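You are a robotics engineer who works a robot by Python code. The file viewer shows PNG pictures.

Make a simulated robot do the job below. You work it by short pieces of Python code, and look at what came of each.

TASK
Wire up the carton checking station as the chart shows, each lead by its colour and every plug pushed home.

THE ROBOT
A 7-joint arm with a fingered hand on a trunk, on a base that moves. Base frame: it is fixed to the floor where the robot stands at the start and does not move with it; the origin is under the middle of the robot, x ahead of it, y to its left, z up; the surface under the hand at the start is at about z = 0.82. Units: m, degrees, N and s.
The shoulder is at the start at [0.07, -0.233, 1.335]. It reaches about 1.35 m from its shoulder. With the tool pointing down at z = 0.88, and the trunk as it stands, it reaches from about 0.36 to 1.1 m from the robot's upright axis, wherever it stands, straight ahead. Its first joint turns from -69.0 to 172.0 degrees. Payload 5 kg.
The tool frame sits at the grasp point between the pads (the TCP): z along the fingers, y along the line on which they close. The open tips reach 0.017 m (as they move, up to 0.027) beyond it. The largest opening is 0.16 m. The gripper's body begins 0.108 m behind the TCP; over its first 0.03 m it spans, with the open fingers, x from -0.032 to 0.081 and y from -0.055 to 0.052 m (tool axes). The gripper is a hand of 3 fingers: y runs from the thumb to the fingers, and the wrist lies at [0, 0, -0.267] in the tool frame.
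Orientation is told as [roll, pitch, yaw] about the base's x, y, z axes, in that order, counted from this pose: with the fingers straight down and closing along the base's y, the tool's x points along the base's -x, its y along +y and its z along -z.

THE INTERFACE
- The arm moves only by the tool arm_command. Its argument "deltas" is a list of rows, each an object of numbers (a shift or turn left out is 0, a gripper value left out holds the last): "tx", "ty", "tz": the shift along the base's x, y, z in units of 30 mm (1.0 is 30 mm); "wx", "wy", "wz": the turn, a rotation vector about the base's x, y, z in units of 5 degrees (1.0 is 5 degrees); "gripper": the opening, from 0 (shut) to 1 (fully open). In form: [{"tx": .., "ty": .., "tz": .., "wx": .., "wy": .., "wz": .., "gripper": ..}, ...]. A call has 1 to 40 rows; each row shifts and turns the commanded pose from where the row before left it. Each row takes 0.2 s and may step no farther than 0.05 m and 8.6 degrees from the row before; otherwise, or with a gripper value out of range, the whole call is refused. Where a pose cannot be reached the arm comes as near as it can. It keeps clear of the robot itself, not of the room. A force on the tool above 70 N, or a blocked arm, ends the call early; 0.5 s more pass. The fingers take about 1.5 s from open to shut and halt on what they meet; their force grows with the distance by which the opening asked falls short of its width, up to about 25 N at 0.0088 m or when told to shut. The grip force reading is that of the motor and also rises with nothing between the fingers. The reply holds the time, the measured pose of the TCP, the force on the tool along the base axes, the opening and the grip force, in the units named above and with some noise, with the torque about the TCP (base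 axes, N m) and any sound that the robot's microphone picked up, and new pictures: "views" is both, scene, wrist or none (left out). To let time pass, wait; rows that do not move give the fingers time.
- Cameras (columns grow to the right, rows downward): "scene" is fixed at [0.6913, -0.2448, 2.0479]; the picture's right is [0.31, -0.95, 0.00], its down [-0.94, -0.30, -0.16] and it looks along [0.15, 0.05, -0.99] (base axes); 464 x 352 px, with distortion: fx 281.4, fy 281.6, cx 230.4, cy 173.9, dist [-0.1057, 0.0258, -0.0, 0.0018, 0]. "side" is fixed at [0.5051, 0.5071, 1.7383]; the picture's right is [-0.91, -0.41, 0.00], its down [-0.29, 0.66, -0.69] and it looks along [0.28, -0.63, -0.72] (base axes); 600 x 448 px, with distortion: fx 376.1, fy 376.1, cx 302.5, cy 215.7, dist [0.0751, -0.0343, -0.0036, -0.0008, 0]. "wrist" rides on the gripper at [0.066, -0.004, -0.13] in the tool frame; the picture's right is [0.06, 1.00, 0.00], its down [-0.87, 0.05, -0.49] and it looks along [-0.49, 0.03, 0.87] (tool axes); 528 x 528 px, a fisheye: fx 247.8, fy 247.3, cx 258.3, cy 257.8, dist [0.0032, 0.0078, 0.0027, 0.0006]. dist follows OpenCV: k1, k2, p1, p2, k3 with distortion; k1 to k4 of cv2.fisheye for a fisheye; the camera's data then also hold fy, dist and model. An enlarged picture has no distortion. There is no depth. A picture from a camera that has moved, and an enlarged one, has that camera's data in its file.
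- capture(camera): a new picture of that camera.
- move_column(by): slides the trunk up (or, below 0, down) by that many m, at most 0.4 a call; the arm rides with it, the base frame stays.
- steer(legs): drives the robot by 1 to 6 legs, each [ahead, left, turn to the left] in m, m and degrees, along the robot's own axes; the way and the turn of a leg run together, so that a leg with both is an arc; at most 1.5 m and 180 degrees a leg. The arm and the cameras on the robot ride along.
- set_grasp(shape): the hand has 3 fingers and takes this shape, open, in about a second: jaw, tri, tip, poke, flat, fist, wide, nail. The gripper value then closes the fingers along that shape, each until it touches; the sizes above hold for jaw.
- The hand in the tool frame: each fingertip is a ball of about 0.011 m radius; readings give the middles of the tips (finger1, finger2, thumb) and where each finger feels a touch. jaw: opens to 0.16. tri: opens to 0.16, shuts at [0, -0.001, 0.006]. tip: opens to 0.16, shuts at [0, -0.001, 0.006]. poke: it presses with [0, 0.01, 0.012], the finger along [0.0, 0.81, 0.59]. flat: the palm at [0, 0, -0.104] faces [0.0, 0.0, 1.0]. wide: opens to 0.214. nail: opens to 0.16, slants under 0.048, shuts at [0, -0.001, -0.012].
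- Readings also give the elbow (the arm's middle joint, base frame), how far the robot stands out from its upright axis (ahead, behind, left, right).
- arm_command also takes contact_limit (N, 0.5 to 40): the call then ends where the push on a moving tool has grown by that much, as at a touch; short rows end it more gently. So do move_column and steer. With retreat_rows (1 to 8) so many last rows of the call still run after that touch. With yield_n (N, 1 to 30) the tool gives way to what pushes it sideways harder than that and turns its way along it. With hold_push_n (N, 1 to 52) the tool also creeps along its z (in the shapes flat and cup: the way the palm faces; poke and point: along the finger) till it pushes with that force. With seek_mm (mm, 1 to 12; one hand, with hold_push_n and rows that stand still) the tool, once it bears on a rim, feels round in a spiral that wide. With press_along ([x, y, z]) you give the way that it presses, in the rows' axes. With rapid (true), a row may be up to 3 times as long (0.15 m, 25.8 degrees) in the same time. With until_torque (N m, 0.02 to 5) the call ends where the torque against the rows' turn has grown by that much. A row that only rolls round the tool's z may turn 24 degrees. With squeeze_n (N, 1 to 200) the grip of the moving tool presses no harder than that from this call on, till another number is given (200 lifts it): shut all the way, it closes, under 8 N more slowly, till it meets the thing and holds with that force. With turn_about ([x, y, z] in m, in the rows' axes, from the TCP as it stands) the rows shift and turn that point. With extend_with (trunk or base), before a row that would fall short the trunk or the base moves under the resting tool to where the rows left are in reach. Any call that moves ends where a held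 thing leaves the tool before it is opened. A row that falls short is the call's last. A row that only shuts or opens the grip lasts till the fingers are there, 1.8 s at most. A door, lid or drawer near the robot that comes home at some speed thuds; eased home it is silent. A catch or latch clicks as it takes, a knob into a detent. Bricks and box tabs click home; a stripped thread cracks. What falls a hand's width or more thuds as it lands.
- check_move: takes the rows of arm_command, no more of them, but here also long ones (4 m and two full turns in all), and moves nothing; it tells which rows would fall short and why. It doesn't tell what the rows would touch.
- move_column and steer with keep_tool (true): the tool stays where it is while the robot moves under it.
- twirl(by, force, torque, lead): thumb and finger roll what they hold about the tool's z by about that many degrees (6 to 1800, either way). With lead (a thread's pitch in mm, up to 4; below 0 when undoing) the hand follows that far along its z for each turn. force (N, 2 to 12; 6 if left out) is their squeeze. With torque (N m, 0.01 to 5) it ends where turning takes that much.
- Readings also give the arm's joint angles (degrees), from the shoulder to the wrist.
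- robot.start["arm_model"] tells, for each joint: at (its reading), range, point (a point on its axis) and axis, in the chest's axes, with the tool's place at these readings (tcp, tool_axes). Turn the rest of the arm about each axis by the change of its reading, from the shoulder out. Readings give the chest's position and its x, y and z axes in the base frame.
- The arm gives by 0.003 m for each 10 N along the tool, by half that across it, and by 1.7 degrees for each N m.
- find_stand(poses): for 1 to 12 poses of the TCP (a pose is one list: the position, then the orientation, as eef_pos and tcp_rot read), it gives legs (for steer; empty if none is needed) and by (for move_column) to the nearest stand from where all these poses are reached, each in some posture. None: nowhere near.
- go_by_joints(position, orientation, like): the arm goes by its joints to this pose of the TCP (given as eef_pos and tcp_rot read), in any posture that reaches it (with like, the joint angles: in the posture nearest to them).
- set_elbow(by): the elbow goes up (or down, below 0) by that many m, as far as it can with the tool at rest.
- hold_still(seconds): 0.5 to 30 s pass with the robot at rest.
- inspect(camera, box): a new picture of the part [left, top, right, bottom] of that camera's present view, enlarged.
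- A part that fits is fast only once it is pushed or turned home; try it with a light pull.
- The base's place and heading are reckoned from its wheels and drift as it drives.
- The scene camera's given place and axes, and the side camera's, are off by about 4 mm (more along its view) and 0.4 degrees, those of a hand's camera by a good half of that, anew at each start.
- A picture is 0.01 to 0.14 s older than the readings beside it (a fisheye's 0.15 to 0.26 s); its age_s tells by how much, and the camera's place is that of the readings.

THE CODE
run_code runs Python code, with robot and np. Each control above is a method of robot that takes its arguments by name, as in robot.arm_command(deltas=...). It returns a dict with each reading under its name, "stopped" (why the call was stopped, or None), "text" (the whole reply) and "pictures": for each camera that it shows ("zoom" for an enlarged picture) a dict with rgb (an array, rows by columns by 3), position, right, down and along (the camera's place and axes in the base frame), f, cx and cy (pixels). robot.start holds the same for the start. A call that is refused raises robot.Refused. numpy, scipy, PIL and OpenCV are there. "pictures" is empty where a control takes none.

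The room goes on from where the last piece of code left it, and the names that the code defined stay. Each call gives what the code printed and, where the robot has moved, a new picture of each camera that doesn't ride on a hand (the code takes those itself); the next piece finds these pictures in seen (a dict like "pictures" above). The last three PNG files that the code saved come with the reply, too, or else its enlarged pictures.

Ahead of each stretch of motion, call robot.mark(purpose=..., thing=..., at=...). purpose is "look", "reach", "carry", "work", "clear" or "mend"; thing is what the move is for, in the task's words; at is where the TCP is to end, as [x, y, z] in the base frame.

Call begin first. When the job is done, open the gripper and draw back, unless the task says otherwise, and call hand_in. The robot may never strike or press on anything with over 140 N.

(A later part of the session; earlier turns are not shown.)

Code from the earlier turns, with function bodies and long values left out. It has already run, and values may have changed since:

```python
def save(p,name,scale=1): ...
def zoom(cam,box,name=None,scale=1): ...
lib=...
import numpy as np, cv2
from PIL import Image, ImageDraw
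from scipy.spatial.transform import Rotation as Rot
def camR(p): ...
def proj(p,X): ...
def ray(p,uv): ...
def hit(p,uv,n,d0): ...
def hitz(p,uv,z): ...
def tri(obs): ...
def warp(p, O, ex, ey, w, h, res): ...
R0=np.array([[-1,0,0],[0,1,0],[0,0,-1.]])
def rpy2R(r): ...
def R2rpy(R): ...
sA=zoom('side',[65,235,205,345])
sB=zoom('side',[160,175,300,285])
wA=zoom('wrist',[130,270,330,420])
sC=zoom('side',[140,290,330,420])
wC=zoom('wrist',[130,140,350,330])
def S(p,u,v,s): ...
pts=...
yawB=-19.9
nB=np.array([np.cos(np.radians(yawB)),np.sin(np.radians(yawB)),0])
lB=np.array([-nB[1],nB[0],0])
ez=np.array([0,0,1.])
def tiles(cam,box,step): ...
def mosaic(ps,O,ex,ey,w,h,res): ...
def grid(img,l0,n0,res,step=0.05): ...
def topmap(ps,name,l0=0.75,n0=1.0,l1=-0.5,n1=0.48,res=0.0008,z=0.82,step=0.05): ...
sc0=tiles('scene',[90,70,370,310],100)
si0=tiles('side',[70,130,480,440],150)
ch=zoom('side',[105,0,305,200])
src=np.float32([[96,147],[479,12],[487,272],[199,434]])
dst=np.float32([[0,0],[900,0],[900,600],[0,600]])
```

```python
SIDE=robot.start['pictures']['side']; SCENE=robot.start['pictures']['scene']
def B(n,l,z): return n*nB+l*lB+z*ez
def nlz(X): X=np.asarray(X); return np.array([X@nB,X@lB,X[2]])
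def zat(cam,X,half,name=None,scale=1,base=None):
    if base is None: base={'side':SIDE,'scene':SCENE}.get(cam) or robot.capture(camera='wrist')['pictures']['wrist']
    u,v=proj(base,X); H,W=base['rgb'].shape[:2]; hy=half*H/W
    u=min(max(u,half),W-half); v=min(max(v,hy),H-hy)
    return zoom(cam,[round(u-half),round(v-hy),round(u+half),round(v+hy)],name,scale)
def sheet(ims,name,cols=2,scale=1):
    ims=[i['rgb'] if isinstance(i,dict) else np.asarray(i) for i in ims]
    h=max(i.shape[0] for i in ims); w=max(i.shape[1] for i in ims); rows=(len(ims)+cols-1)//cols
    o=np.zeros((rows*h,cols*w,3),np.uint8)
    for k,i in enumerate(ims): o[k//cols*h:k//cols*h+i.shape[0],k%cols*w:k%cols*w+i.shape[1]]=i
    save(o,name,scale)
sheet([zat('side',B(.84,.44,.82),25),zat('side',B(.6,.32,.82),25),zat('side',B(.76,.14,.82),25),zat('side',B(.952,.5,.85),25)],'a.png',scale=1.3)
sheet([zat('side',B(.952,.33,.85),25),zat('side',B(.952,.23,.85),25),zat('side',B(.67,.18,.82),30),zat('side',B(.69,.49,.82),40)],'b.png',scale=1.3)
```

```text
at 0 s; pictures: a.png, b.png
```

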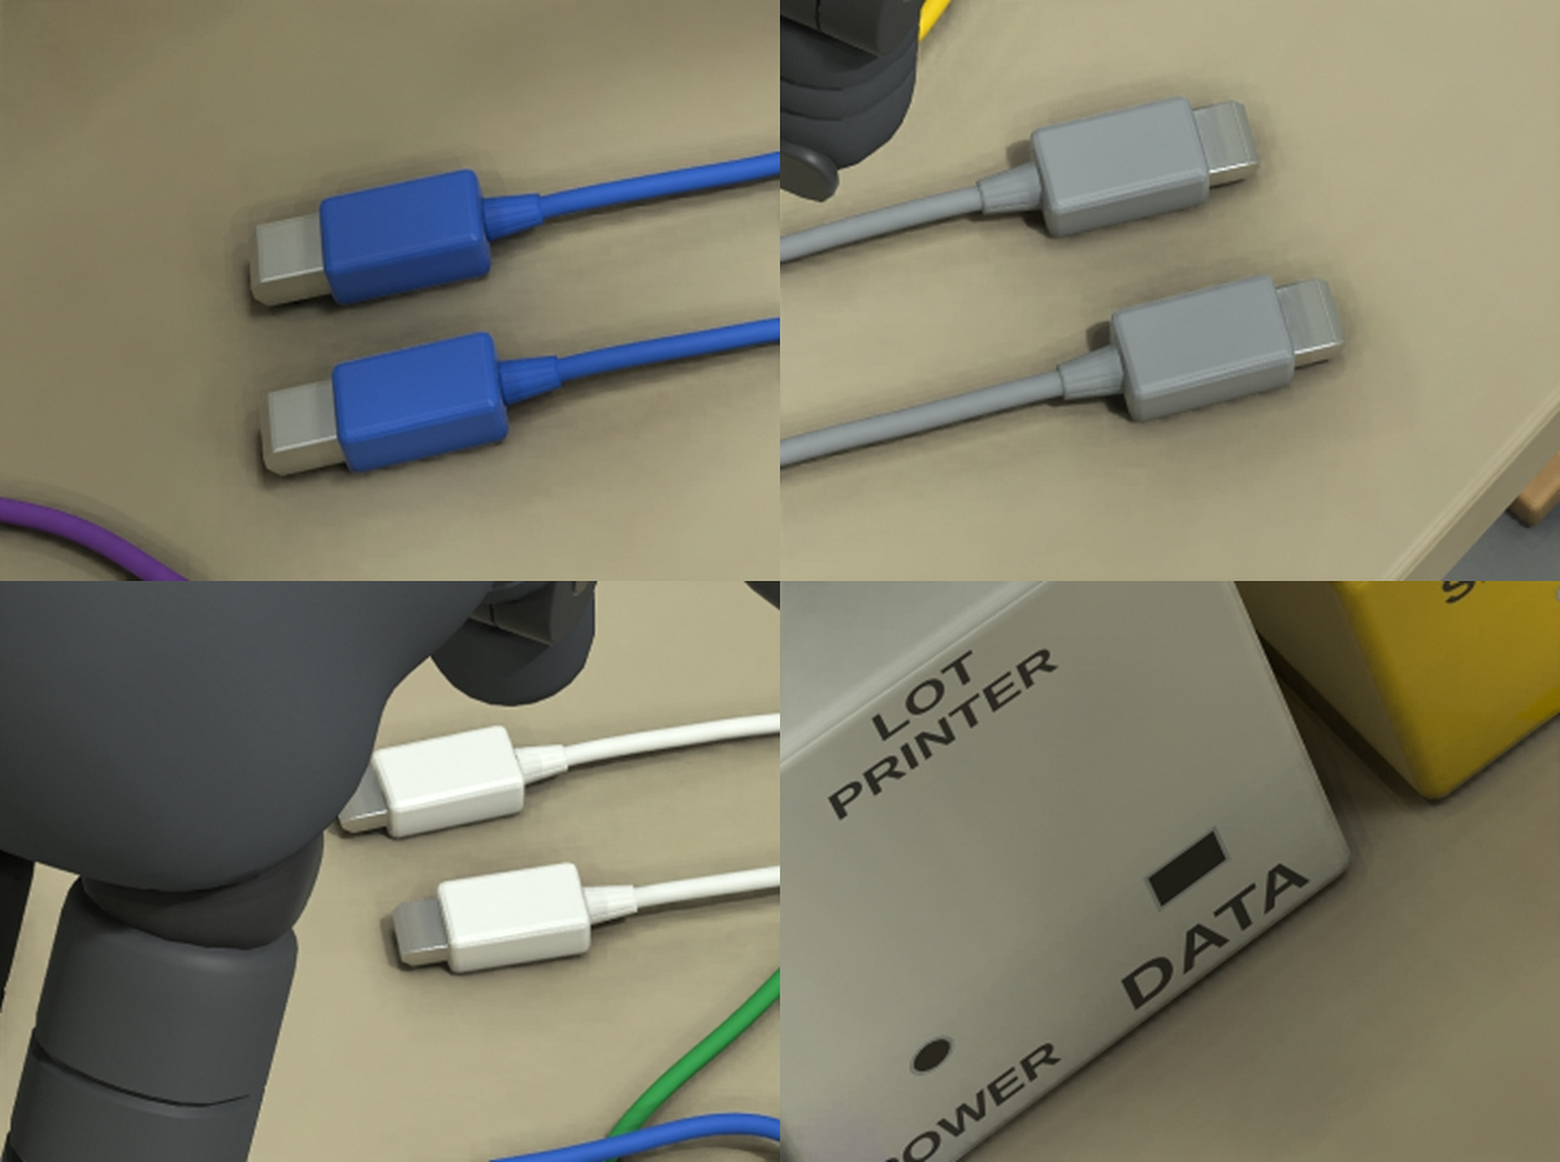

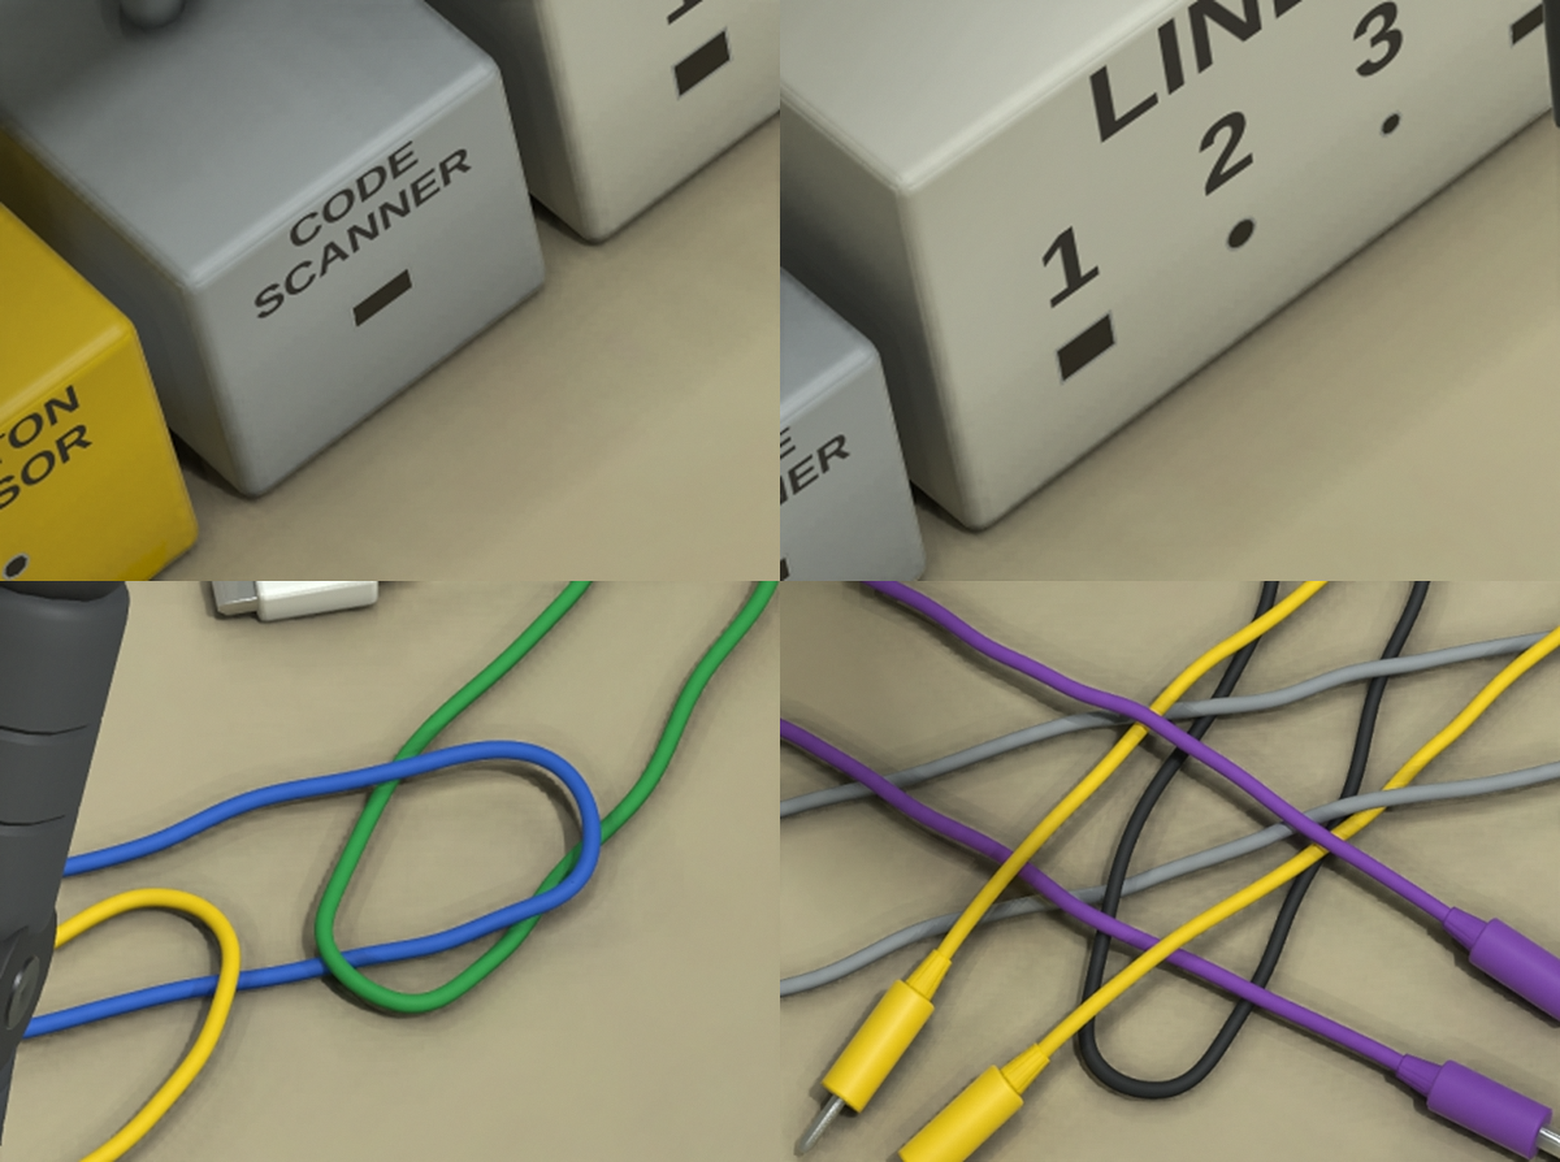

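```python
st=robot.start
def cur():
    return np.array(st['eef_pos']),rpy2R(st['tcp_rot'])
def rows_to(p0,y0,p1,y1,n=None):
    d=np.asarray(p1)-p0
    n=n or int(max(np.ceil(np.linalg.norm(d)/0.045),np.ceil(abs(y1-y0)/8),1))
    return [dict(tx=d[0]/n/.03,ty=d[1]/n/.03,tz=d[2]/n/.03,wz=(y1-y0)/n/5) for _ in range(n)]
p0=np.array(st['eef_pos'])
for name,n,l,yaw in [('orange',.87,-.3,-100),('red',.71,-.23,-95),('green',.74,-.13,-92),('black',.835,.235,-78),('grey',.62,.31,-145),('grey+',.62,.31,215),('purple',.6,.45,175),('yellow',.7,.57,80),('blue',.85,.44,38),('white',.77,.12,38),('A',.92,.647,-20),('SB',.92,-.39,-20),('4',.92,.13,-20)]:
    r=robot.check_move(deltas=rows_to(p0,0,B(n,l,.83),yaw))
    print(name,r['text'])
```

```text
orange every row is in reach
fingertips at the last pose, as now bent (base frame): [[0.806, -0.579, 0.824], [0.8, -0.609, 0.824], [0.624, -0.562, 0.826]]
red every row is in reach
fingertips at the last pose, as now bent (base frame): [[0.678, -0.45, 0.824], [0.676, -0.48, 0.824], [0.496, -0.449, 0.826]]
green every row is in reach
fingertips at the last pose, as now bent (base frame): [[0.74, -0.362, 0.823], [0.739, -0.392, 0.823], [0.557, -0.37, 0.825]]
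black every row is in reach
fingertips at the last pose, as now bent (base frame): [[0.948, -0.029, 0.823], [0.955, -0.058, 0.823], [0.773, -0.081, 0.825]]
grey would fall short: row 12, 13, 14, 15, 16, 17, 18, 19 (row 12: joint 5, 7 at its end (1 is at the shoulder); short by 0.015 m and 7.0 degrees; another posture of the arm reaches the last pose; with extend_with the robot looks for a place from which the rows are in reach)
fingertips at the last pose, as now bent (base frame): [[0.75, 0.016, 0.824], [0.725, -0.001, 0.824], [0.633, 0.156, 0.826]]
grey+ every row is in reach
fingertips at the last pose, as now bent (base frame): [[0.75, 0.017, 0.823], [0.726, 0.0, 0.823], [0.634, 0.158, 0.825]]
purple every row is in reach
fingertips at the last pose, as now bent (base frame): [[0.723, 0.128, 0.824], [0.693, 0.13, 0.824], [0.724, 0.31, 0.826]]
yellow every row is in reach
fingertips at the last pose, as now bent (base frame): [[0.759, 0.299, 0.823], [0.764, 0.328, 0.823], [0.941, 0.282, 0.825]]
blue every row is in reach
fingertips at the last pose, as now bent (base frame): [[0.88, 0.186, 0.823], [0.904, 0.205, 0.823], [1.004, 0.052, 0.825]]
white every row is in reach
fingertips at the last pose, as now bent (base frame): [[0.695, -0.087, 0.823], [0.719, -0.068, 0.823], [0.819, -0.221, 0.825]]
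A would fall short: row 9, 10, 11, 12 (row 9: joint 2, 3 at its end (1 is at the shoulder); short by 0.031 m and 1.0 degrees; no clear posture reaches the last pose from here; it does with the base 0.2 m ahead and 0.0 to the left; with extend_with the robot looks for a place from which the rows are in reach)
fingertips at the last pose, as now bent (base frame): [[1.1, 0.385, 0.823], [1.128, 0.375, 0.823], [1.051, 0.209, 0.825]]
SB every row is in reach
fingertips at the last pose, as now bent (base frame): [[0.747, -0.591, 0.823], [0.775, -0.601, 0.823], [0.699, -0.767, 0.825]]
4 every row is in reach
fingertips at the last pose, as now bent (base frame): [[0.924, -0.101, 0.823], [0.953, -0.111, 0.823], [0.876, -0.277, 0.825]]
at 0 s; pictures: scene, side
```

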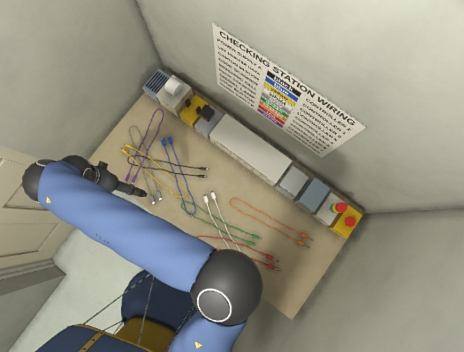

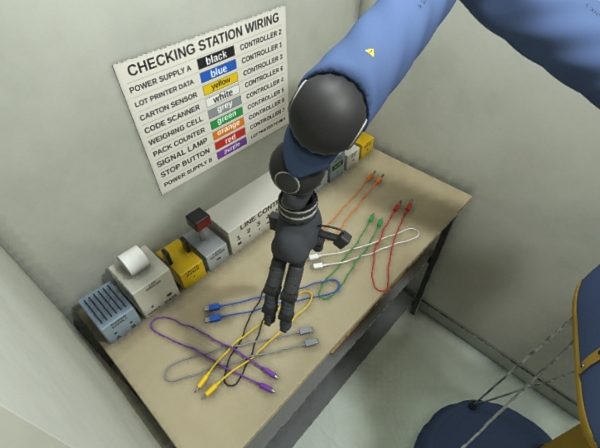

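```python
a=zoom('side',[330,130,600,440],'a.png',1.7)
b=zoom('side',[0,130,280,448],'b.png',1.7)
c=zoom('scene',[0,0,464,352],'c.png',2.4)
poses=[list(B(n,l,.84))+[0,0,y] for n,l,y in [(.92,.647,-20),(.92,-.39,-20),(.87,-.3,-100),(.71,-.23,-95),(.6,.45,175),(.7,.57,80),(.62,.31,-145),(.835,.235,-78)]]
print(robot.find_stand(poses=poses))
```

```text
{'stopped': None, 'text': 'legs: [[0.3, 0.075, 0.0]]\nby: 0.0', 'legs': [[0.3, 0.075, 0.0]], 'by': 0.0, 'pictures': {}}
at 0 s; pictures: scene, side, a.png, b.png, c.png
```

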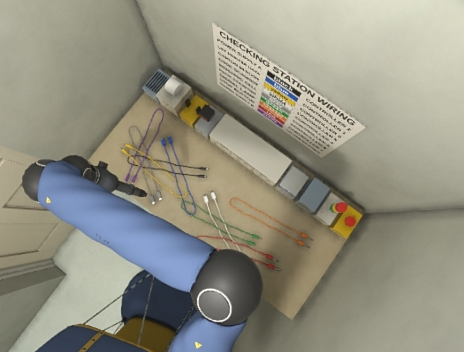

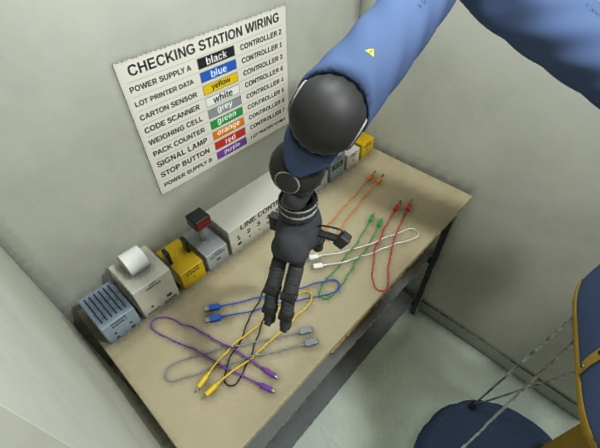

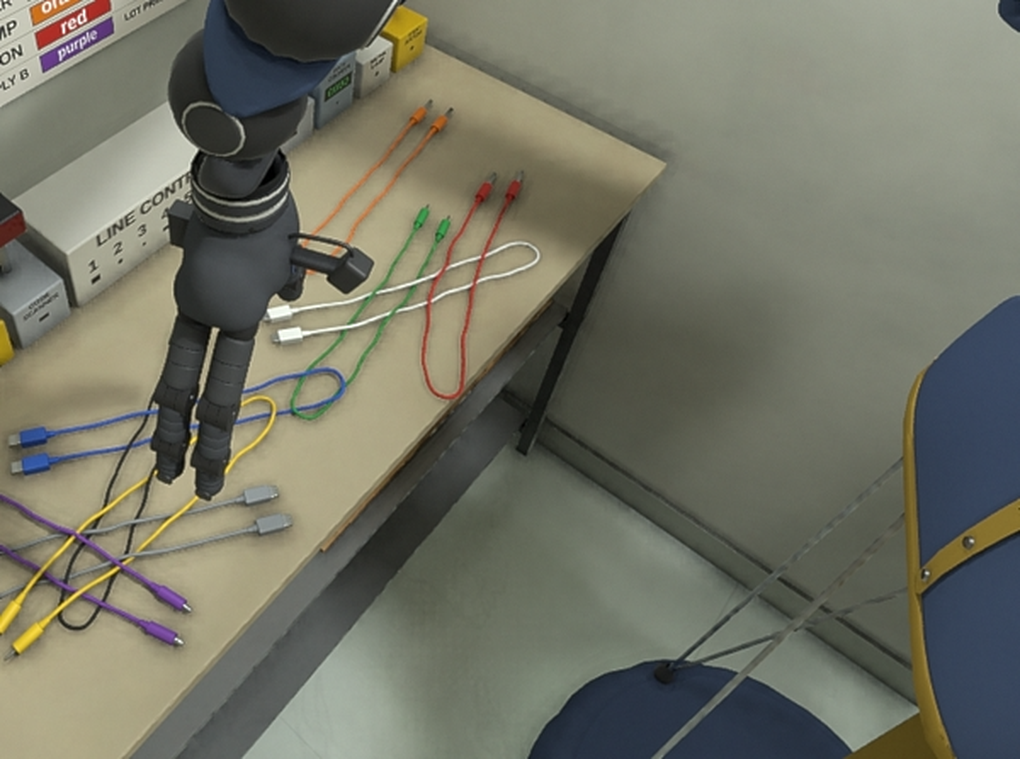

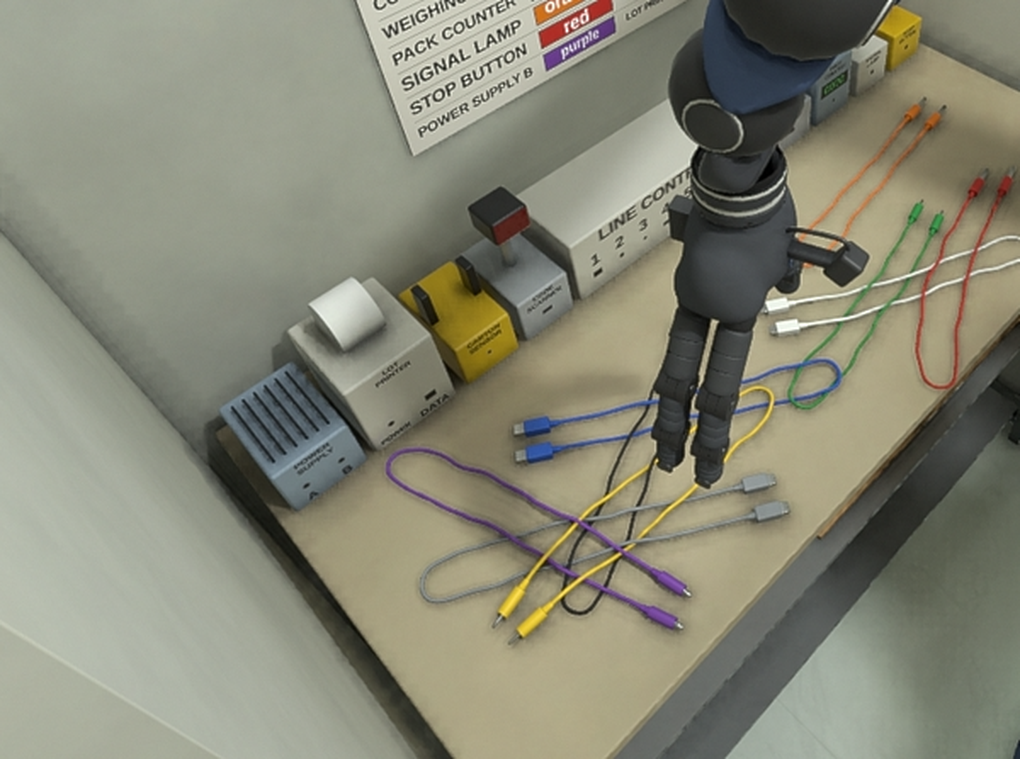

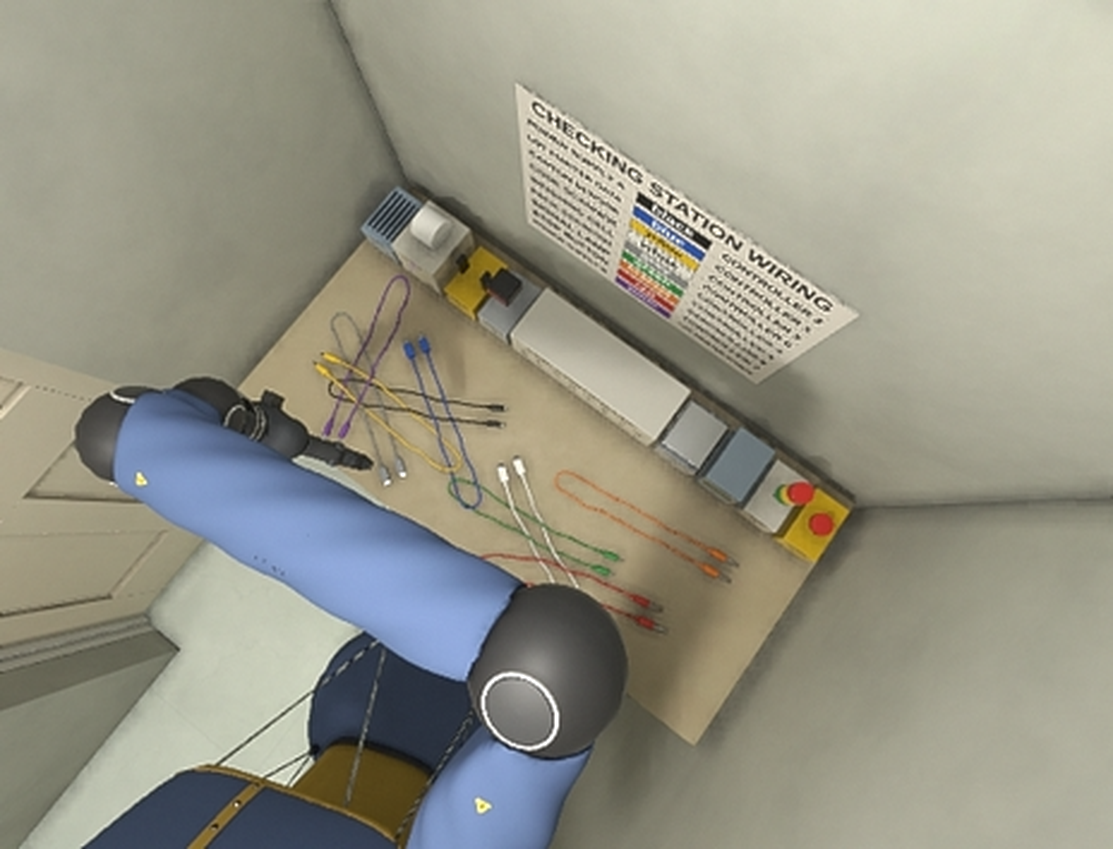

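```python
print('right wall floor',[nlz(hitz(*S(a,u,v,1.7),0)) for u,v in [(560,470),(700,555),(900,690)]])
print('left wall floor',[nlz(hitz(*S(c,u,v,2.4),0)) for u,v in [(205,545),(150,612),(175,650),(20,845)]])
print('table corners',[nlz(hitz(*S(c,u,v,2.4),.815)) for u,v in [(693,744),(853,503),(240,388)]], nlz(hitz(*S(b,217,435,1.7),.815)))
# corner lines
def plane_from(p,uv1,uv2):
    nn=np.cross(ray(p,uv1),ray(p,uv2)); return nn/np.linalg.norm(nn)
for nm,u1,u2 in [('L',(328,0),(405,178)),('R',(1110,497),(860,507))]:
    for nw in (1.06,1.08,1.10):
        print(nm,nw,nlz(hit(*S(c,*u1,2.4),nB,nw)),nlz(hit(*S(c,*u2,2.4),nB,nw)))
print('chart corner',[nlz(x[0]) for x in [tri([S(c,516,84,2.4),(ch,(96,147))]),tri([S(c,858,315,2.4),(ch,(479,12))]),tri([S(c,529,227,2.4),(ch,(199,434))])]])
fr=mosaic(si0+[zoom('side',[65,235,205,345]),zoom('side',[160,175,300,285]),zoom('side',[300,120,400,200])],0.72*lB+0.952*nB+1.02*ez,-lB,-ez,1500,280,0.0008)
fr2=mosaic(sc0,0.72*lB+0.952*nB+1.02*ez,-lB,-ez,1500,280,0.0008)
sheet([grid(fr,0.72,1.02,0.0008),grid(fr2,0.72,1.02,0.0008)],'a.png',cols=1)
```

```text
right wall floor [array([ 0.5013, -0.4634,  0.    ]), array([ 0.2151, -0.4928,  0.    ]), array([-0.1427, -0.5054, -0.    ])]
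left wall floor [array([-0.0431,  0.8661,  0.    ]), array([-0.3078,  0.8608,  0.    ]), array([-0.3437,  0.7159,  0.    ]), array([-1.0483,  0.6961,  0.    ])]
table corners [array([ 0.5601, -0.4537,  0.815 ]), array([ 1.1211, -0.4427,  0.815 ]), array([0.5428, 0.684 , 0.815 ])] [1.1032 0.6878 0.815 ]
L 1.06 [1.06   0.618  1.3832] [1.06   0.6238 0.977 ]
L 1.08 [1.08   0.6555 1.3425] [1.08   0.6616 0.9114]
L 1.1 [1.1    0.693  1.3018] [1.1    0.6995 0.8459]
R 1.06 [ 1.06   -0.3829  1.4834] [ 1.06   -0.3831  1.0145]
R 1.08 [ 1.08   -0.4066  1.4488] [ 1.08   -0.4069  0.9512]
R 1.1 [ 1.1    -0.4304  1.4143] [ 1.1    -0.4307  0.888 ]
chart corner [array([1.1144, 0.3645, 1.3805]), array([ 1.1198, -0.1258,  1.383 ]), array([1.1129, 0.3644, 1.0209])]
at 0 s; pictures: a.png
```

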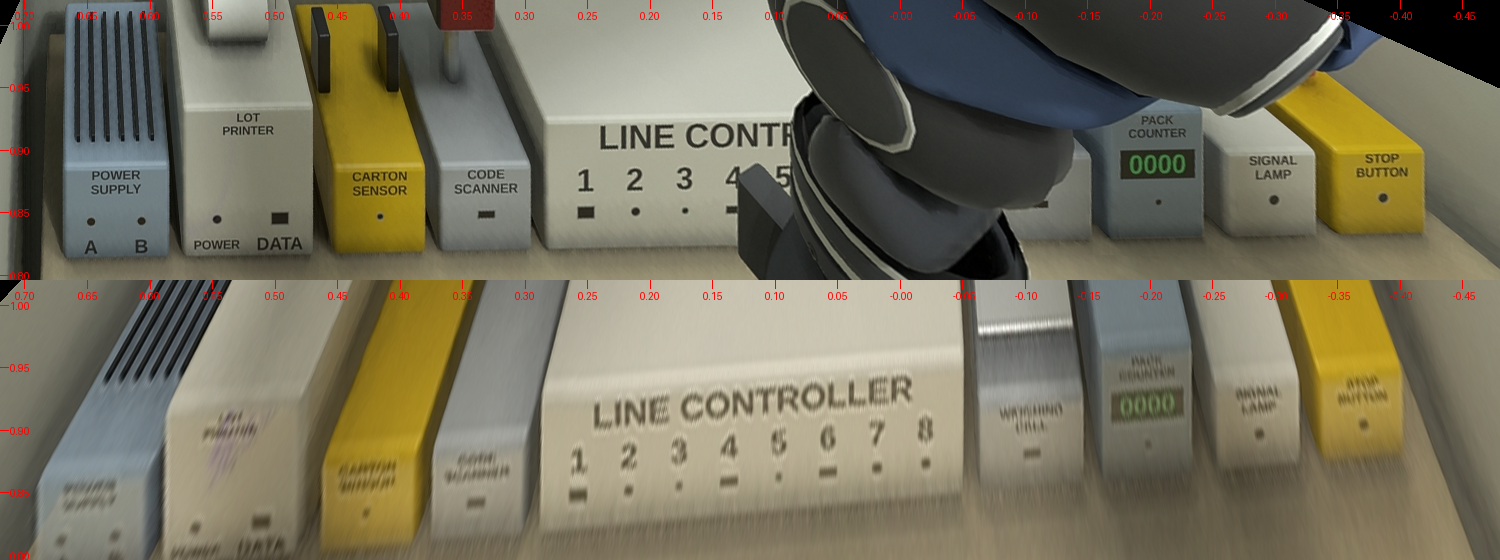

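```python
AM=robot.start['arm_model']
def fk(q):
    R=np.eye(3); t=np.zeros(3); P=[]; A=[]
    for i in range(7):
        a=R@np.array(AM['axis'][i]); a/=np.linalg.norm(a); p=R@np.array(AM['point'][i])+t
        P.append(p); A.append(a)
        Ri=Rot.from_rotvec(a*np.radians(q[i]-AM['at'][i])).as_matrix()
        R=Ri@R; t=Ri@(t-p)+p
    return R@np.array(AM['tcp'])+t, R@np.array(AM['tool_axes']).T, np.array(P), np.array(A)
D=np.array([0.15,0.245,0])
tests=[('orange',.87,-.3,-100),('red',.71,-.23,-95),('green',.74,-.13,-92),('black',.835,.235,-78),('grey',.62,.31,-145),('grey+',.62,.31,215),('purple',.6,.45,175),('yellow',.7,.57,80),('blue',.85,.44,38),('white',.77,.12,38),('A',.93,.647,-20),('SB',.93,-.39,-20),('4',.93,.13,-20)]
for name,n,l,yaw in tests:
    r=robot.check_move(deltas=rows_to(p0,0,B(n,l,.83)-D,yaw))
    print(name,r['text'].split('\n')[0])
def iksteps(q,p1,R1,chest,N=60):
    q=np.array(q,float); p,R,_,_=fk(q); pa=p.copy(); Ra=R.copy(); p1=p1-chest
    rv=Rot.from_matrix(R1@Ra.T).as_rotvec()
    for s in np.linspace(0,1,N):
        pt=pa+s*(p1-pa); Rt=Rot.from_rotvec(s*rv).as_matrix()@Ra
        for it in range(3):
            p,R,P,A=fk(q); J=np.vstack([np.cross(A,p-P).T,A.T*0.3])
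            e=np.r_[pt-p,0.3*Rot.from_matrix(Rt@R.T).as_rotvec()]
            q+=np.degrees(J.T@np.linalg.solve(J@J.T+1e-5*np.eye(6),e))
    return q
ch0=np.array(st['chest position'])
for name,n,l,yaw in tests:
    q=iksteps(AM['at'],B(n,l,.83),rpy2R([0,0,yaw]),ch0+D); P=fk(q)[2]+ch0+D
    print(name,q.round(0),'elbow',nlz(P[3]).round(2),'wrist',nlz(P[4]).round(2))
```

```text
orange every row is in reach
red every row is in reach
green every row is in reach
black every row is in reach
grey would fall short: row 11, 12, 13, 14, 15, 16, 17, 18, 19 (row 11: joint 5, 7 at its end (1 is at the shoulder); short by 0.017 m and 5.0 degrees; another posture of the arm reaches the last pose; with extend_with the robot looks for a place from which the rows are in reach)
grey+ every row is in reach
purple every row is in reach
yellow every row is in reach
blue every row is in reach
white every row is in reach
A every row is in reach
SB every row is in reach
4 every row is in reach
orange [ 105.   83. -126.   86.  -69.    3.  102.] elbow [ 0.48 -0.4   1.34] wrist [ 0.87 -0.29  1.19]
red [ 106.   97. -124.  112.  -75.   -8.  109.] elbow [ 0.37 -0.45  1.31] wrist [ 0.72 -0.24  1.19]
green [ 104.   86. -124.  114.  -71.   -7.  119.] elbow [ 0.46 -0.42  1.33] wrist [ 0.75 -0.14  1.19]
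black [  96.   47. -118.  105.  -66.   -2.  135.] elbow [ 0.72 -0.14  1.36] wrist [0.84 0.23 1.19]
grey [  90.   40. -113.  128.  -72.  -13.  231.] elbow [ 0.74 -0.07  1.33] wrist [0.64 0.32 1.19]
grey+ [  90.   40. -113.  128.  -72.  -13.  231.] elbow [ 0.74 -0.07  1.33] wrist [0.64 0.32 1.19]
purple [ 107.   14. -133.  121.  -48.   -4.  -76.] elbow [0.74 0.17 1.48] wrist [0.61 0.45 1.19]
yellow [ 102.    9. -127.  100.  -54.    7.    9.] elbow [0.74 0.22 1.43] wrist [0.69 0.57 1.19]
blue [ 101.   23. -127.   93.  -57.    8.   31.] elbow [0.76 0.09 1.41] wrist [0.84 0.44 1.19]
white [ 105.   58. -130.  117.  -61.   -5.   17.] elbow [ 0.66 -0.24  1.4 ] wrist [0.78 0.12 1.19]
A [  93.    1. -122.   55.  -65.   20.   78.] elbow [0.72 0.3  1.34] wrist [0.9  0.65 1.19]
SB [ 105.   77. -133.   67.  -65.   14.   12.] elbow [ 0.53 -0.37  1.35] wrist [ 0.93 -0.37  1.19]
4 [ 101.   50. -126.   94.  -62.    5.   63.] elbow [ 0.7  -0.17  1.39] wrist [0.92 0.13 1.19]
at 0 s; pictures: scene, side
```

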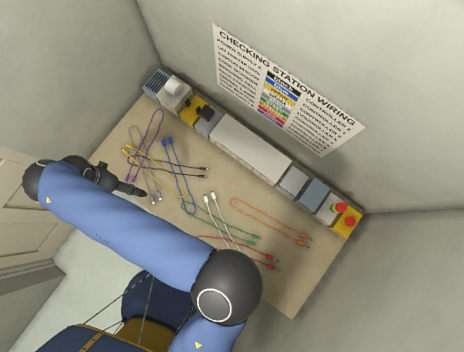

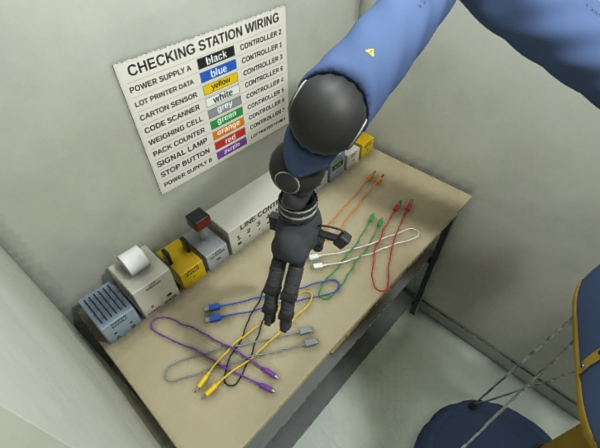

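```python
lim=np.array(AM['range'])
def ik_stand(q,p1,R1,base,head,dz,N=30):
    Rb=Rot.from_euler('z',head,degrees=True).as_matrix(); c=base+Rb@ch0+dz*ez
    q=iksteps(q,Rb.T@(p1-c),Rb.T@R1,np.zeros(3),N)
    return q,(fk(q)[2]@Rb.T+c)
for (n0,l0,head,dz) in [(0.057,0.28,0,0),(0.0,0.36,0,0),(0.0,0.36,0,0.15),(0.05,0.36,0,0.15),(0.0,0.36,20,0),(-0.03,0.36,20,0.1),(0.05,0.36,0,-0.1)]:
    base=B(n0,l0,0); print('stand',n0,l0,head,dz,base)
    qk,_=ik_stand(AM['at'],p0,rpy2R([0,0,0]),base,head,dz)
    for name,n,l,yaw in [tests[i] for i in (0,1,2,10,11)]:
        q,P=ik_stand(qk,B(n,l,.83),rpy2R([0,0,yaw]),base,head,dz)
        print('  ',name,q.round(0),'elbow',nlz(P[3]).round(2))
```

```text
stand 0.057 0.28 0 0 [0.1489 0.2439 0.    ]
   orange [ 104.   83. -125.   86.  -69.    3.  102.] elbow [ 0.48 -0.4   1.34]
   red [ 107.   97. -124.  112.  -75.   -8.  109.] elbow [ 0.37 -0.45  1.31]
   green [ 103.   86. -124.  114.  -71.   -7.  119.] elbow [ 0.46 -0.42  1.33]
   A [  91.    1. -119.   54.  -67.   18.   76.] elbow [0.72 0.3  1.33]
   SB [ 102.   77. -128.   67.  -66.   13.   11.] elbow [ 0.53 -0.37  1.35]
stand 0.0 0.36 0 0 [0.1225 0.3385 0.    ]
   orange [ 102.   78. -128.   69.  -67.   12.   92.] elbow [ 0.47 -0.29  1.35]
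   red [ 111.   95. -127.   98.  -74.   -4.   98.] elbow [ 0.32 -0.37  1.31]
   green [ 107.   87. -126.  103.  -71.   -3.  107.] elbow [ 0.4  -0.34  1.33]
   A [  91.    7. -119.   54.  -67.   18.   70.] elbow [0.69 0.32 1.33]
   SB [  94.   67. -132.   42.  -63.   29.    1.] elbow [ 0.55 -0.23  1.33]
stand 0.0 0.36 0 0.15 [0.1225 0.3385 0.    ]
   orange [  84.   71. -129.   61.  -49.   18.   98.] elbow [ 0.52 -0.25  1.44]
   red [  93.   86. -134.   91.  -50.   -0.  100.] elbow [ 0.4  -0.34  1.46]
   green [  90.   79. -130.   95.  -50.   -3.  107.] elbow [ 0.46 -0.3   1.46]
   A [  80.    2. -123.   40.  -60.   18.   66.] elbow [0.66 0.37 1.37]
   SB [  75.   59. -135.   32.  -43.   40.   14.] elbow [ 0.58 -0.18  1.38]
stand 0.05 0.36 0 0.15 [0.1696 0.3215 0.    ]
   orange [  87.   76. -131.   70.  -48.   13.   99.] elbow [ 0.53 -0.29  1.45]
   red [  95.   91. -135.   97.  -51.   -4.  100.] elbow [ 0.41 -0.36  1.46]
   green [  91.   83. -131.  101.  -50.   -7.  107.] elbow [ 0.48 -0.32  1.46]
   A [  82.    6. -120.   53.  -60.   11.   72.] elbow [0.73 0.33 1.39]
   SB [  81.   67. -134.   47.  -44.   30.   14.] elbow [ 0.59 -0.23  1.42]
stand 0.0 0.36 20 0 [0.1225 0.3385 0.    ]
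   orange [ 127.  112. -122.   65.  -88.  -13.   77.] elbow [ 0.45 -0.27  1.21]
   red [ 124.  129. -112.   96.  -98.  -20.   87.] elbow [ 0.29 -0.29  1.14]
   green [ 122.  122. -119.  103.  -93.  -16.   97.] elbow [ 0.35 -0.29  1.18]
   A [  94.   37. -118.   73.  -66.   10.   78.] elbow [0.76 0.29 1.35]
   SB [ 134.   97. -148.   38.  -77.    8.  -16.] elbow [ 0.55 -0.21  1.28]
stand -0.03 0.36 20 0.1 [0.0943 0.3487 0.    ]
   orange [ 126.  103. -148.   58.  -67.    5.   80.] elbow [ 0.48 -0.24  1.35]
   red [ 118.  123. -126.   89.  -78.  -15.   84.] elbow [ 0.3  -0.3   1.28]
   green [ 115.  115. -132.   95.  -72.  -12.   94.] elbow [ 0.37 -0.29  1.32]
   A [  87.   33. -120.   62.  -60.   12.   73.] elbow [0.73 0.33 1.39]
   SB [  93.   82. -172.   42.  -18.   48.   35.] elbow [ 0.6  -0.14  1.4 ]
stand 0.05 0.36 0 -0.1 [0.1696 0.3215 0.    ]
   orange [ 115.   87. -123.   78.  -82.    3.   92.] elbow [ 0.45 -0.34  1.25]
   red [ 120.  103. -118.  107.  -93.   -6.  100.] elbow [ 0.31 -0.38  1.17]
   green [ 116.   94. -120.  112.  -87.   -3.  110.] elbow [ 0.39 -0.36  1.22]
   A [  99.   12. -116.   68.  -71.   17.   78.] elbow [0.74 0.28 1.31]
   SB [ 110.   78. -127.   56.  -78.   13.   -2.] elbow [ 0.52 -0.3   1.27]
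at 0 s; pictures: none, as the robot has not moved
```

```python
W0=robot.capture(camera='wrist')['pictures']['wrist']
robot.mark(purpose='reach',thing='orange lead',at=[0.68,0.141,1.147])
r=robot.steer(legs=[[0.14,0.33,0]],keep_tool=True); print(r['text'])
r=robot.move_column(by=0.1,keep_tool=True); print(r['text'])
r=robot.set_grasp(shape='nail'); print(r['text']); st=r
W1=robot.capture(camera='wrist')['pictures']['wrist']; save(W1,'a.png',2)
zat('side',np.array(st['eef_pos'])+[0,0,.05],110,'b.png',1.7)
```

```text
t: 7.5
eef_pos: [0.6814, 0.1422, 1.146]
tcp_rot: [0.2, 0.0, -0.1]
wrist_force: [0.7, -0.8, -0.6]
ft_torque: [0.0, 0.03, 0.01]
opening: 0.1598
finger_force: 0.0
shape: jaw
fingertips: [[0.0143, 0.0901, 0.0057], [-0.0149, 0.0897, 0.0056], [-0.0003, -0.0918, 0.005]]
joint angles: [122.7, 44.6, -104.2, 135.2, -80.1, 22.5, 89.6]
elbow: [0.5739, -0.2732, 1.5585]
trunk travel left (down, up): [-0.725, 0.215]
robot x, y, heading: [0.1438, 0.3353, -0.0]
stands out: [0.59, 0.28, 0.28, 0.696]
chest position: [0.1451, 0.3264, 1.3351]
chest axes: [[1.0, -0.0025, -0.0038], [0.0026, 1.0, 0.0039], [0.0038, -0.0039, 1.0]]
t: 9.5
eef_pos: [0.6812, 0.1419, 1.1465]
tcp_rot: [0.2, 0.0, -0.1]
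wrist_force: [-0.8, -0.3, 0.2]
ft_torque: [0.0, -0.01, 0.0]
opening: 0.1598
finger_force: 0.0
shape: jaw
fingertips: [[0.0143, 0.0901, 0.0057], [-0.0149, 0.0897, 0.0056], [-0.0003, -0.0918, 0.005]]
joint angles: [114.5, 43.9, -109.0, 136.2, -76.4, 10.8, 90.6]
elbow: [0.6056, -0.2628, 1.6011]
trunk travel left (down, up): [-0.825, 0.115]
robot x, y, heading: [0.1437, 0.3353, -0.0]
stands out: [0.585, 0.28, 0.28, 0.694]
chest position: [0.1479, 0.3255, 1.433]
chest axes: [[1.0, -0.0025, -0.0039], [0.0025, 1.0, 0.0041], [0.0039, -0.0041, 1.0]]
t: 10.4
eef_pos: [0.6811, 0.142, 1.1468]
tcp_rot: [0.2, 0.0, -0.1]
wrist_force: [0.1, 0.4, 0.8]
ft_torque: [-0.02, 0.04, 0.0]
opening: 0.1598
finger_force: 0.0
shape: nail
fingertips: [[0.0143, 0.0901, 0.0057], [-0.0149, 0.0897, 0.0056], [-0.0003, -0.0918, 0.005]]
joint angles: [114.5, 43.9, -109.0, 136.2, -76.4, 10.8, 90.6]
elbow: [0.6042, -0.2656, 1.599]
trunk travel left (down, up): [-0.825, 0.115]
robot x, y, heading: [0.1437, 0.3353, -0.0]
stands out: [0.585, 0.28, 0.28, 0.694]
chest position: [0.1478, 0.3256, 1.4327]
chest axes: [[1.0, -0.0025, -0.0039], [0.0025, 1.0, 0.004], [0.0038, -0.0041, 1.0]]
at 10 s; pictures: scene, side, a.png, b.png
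```

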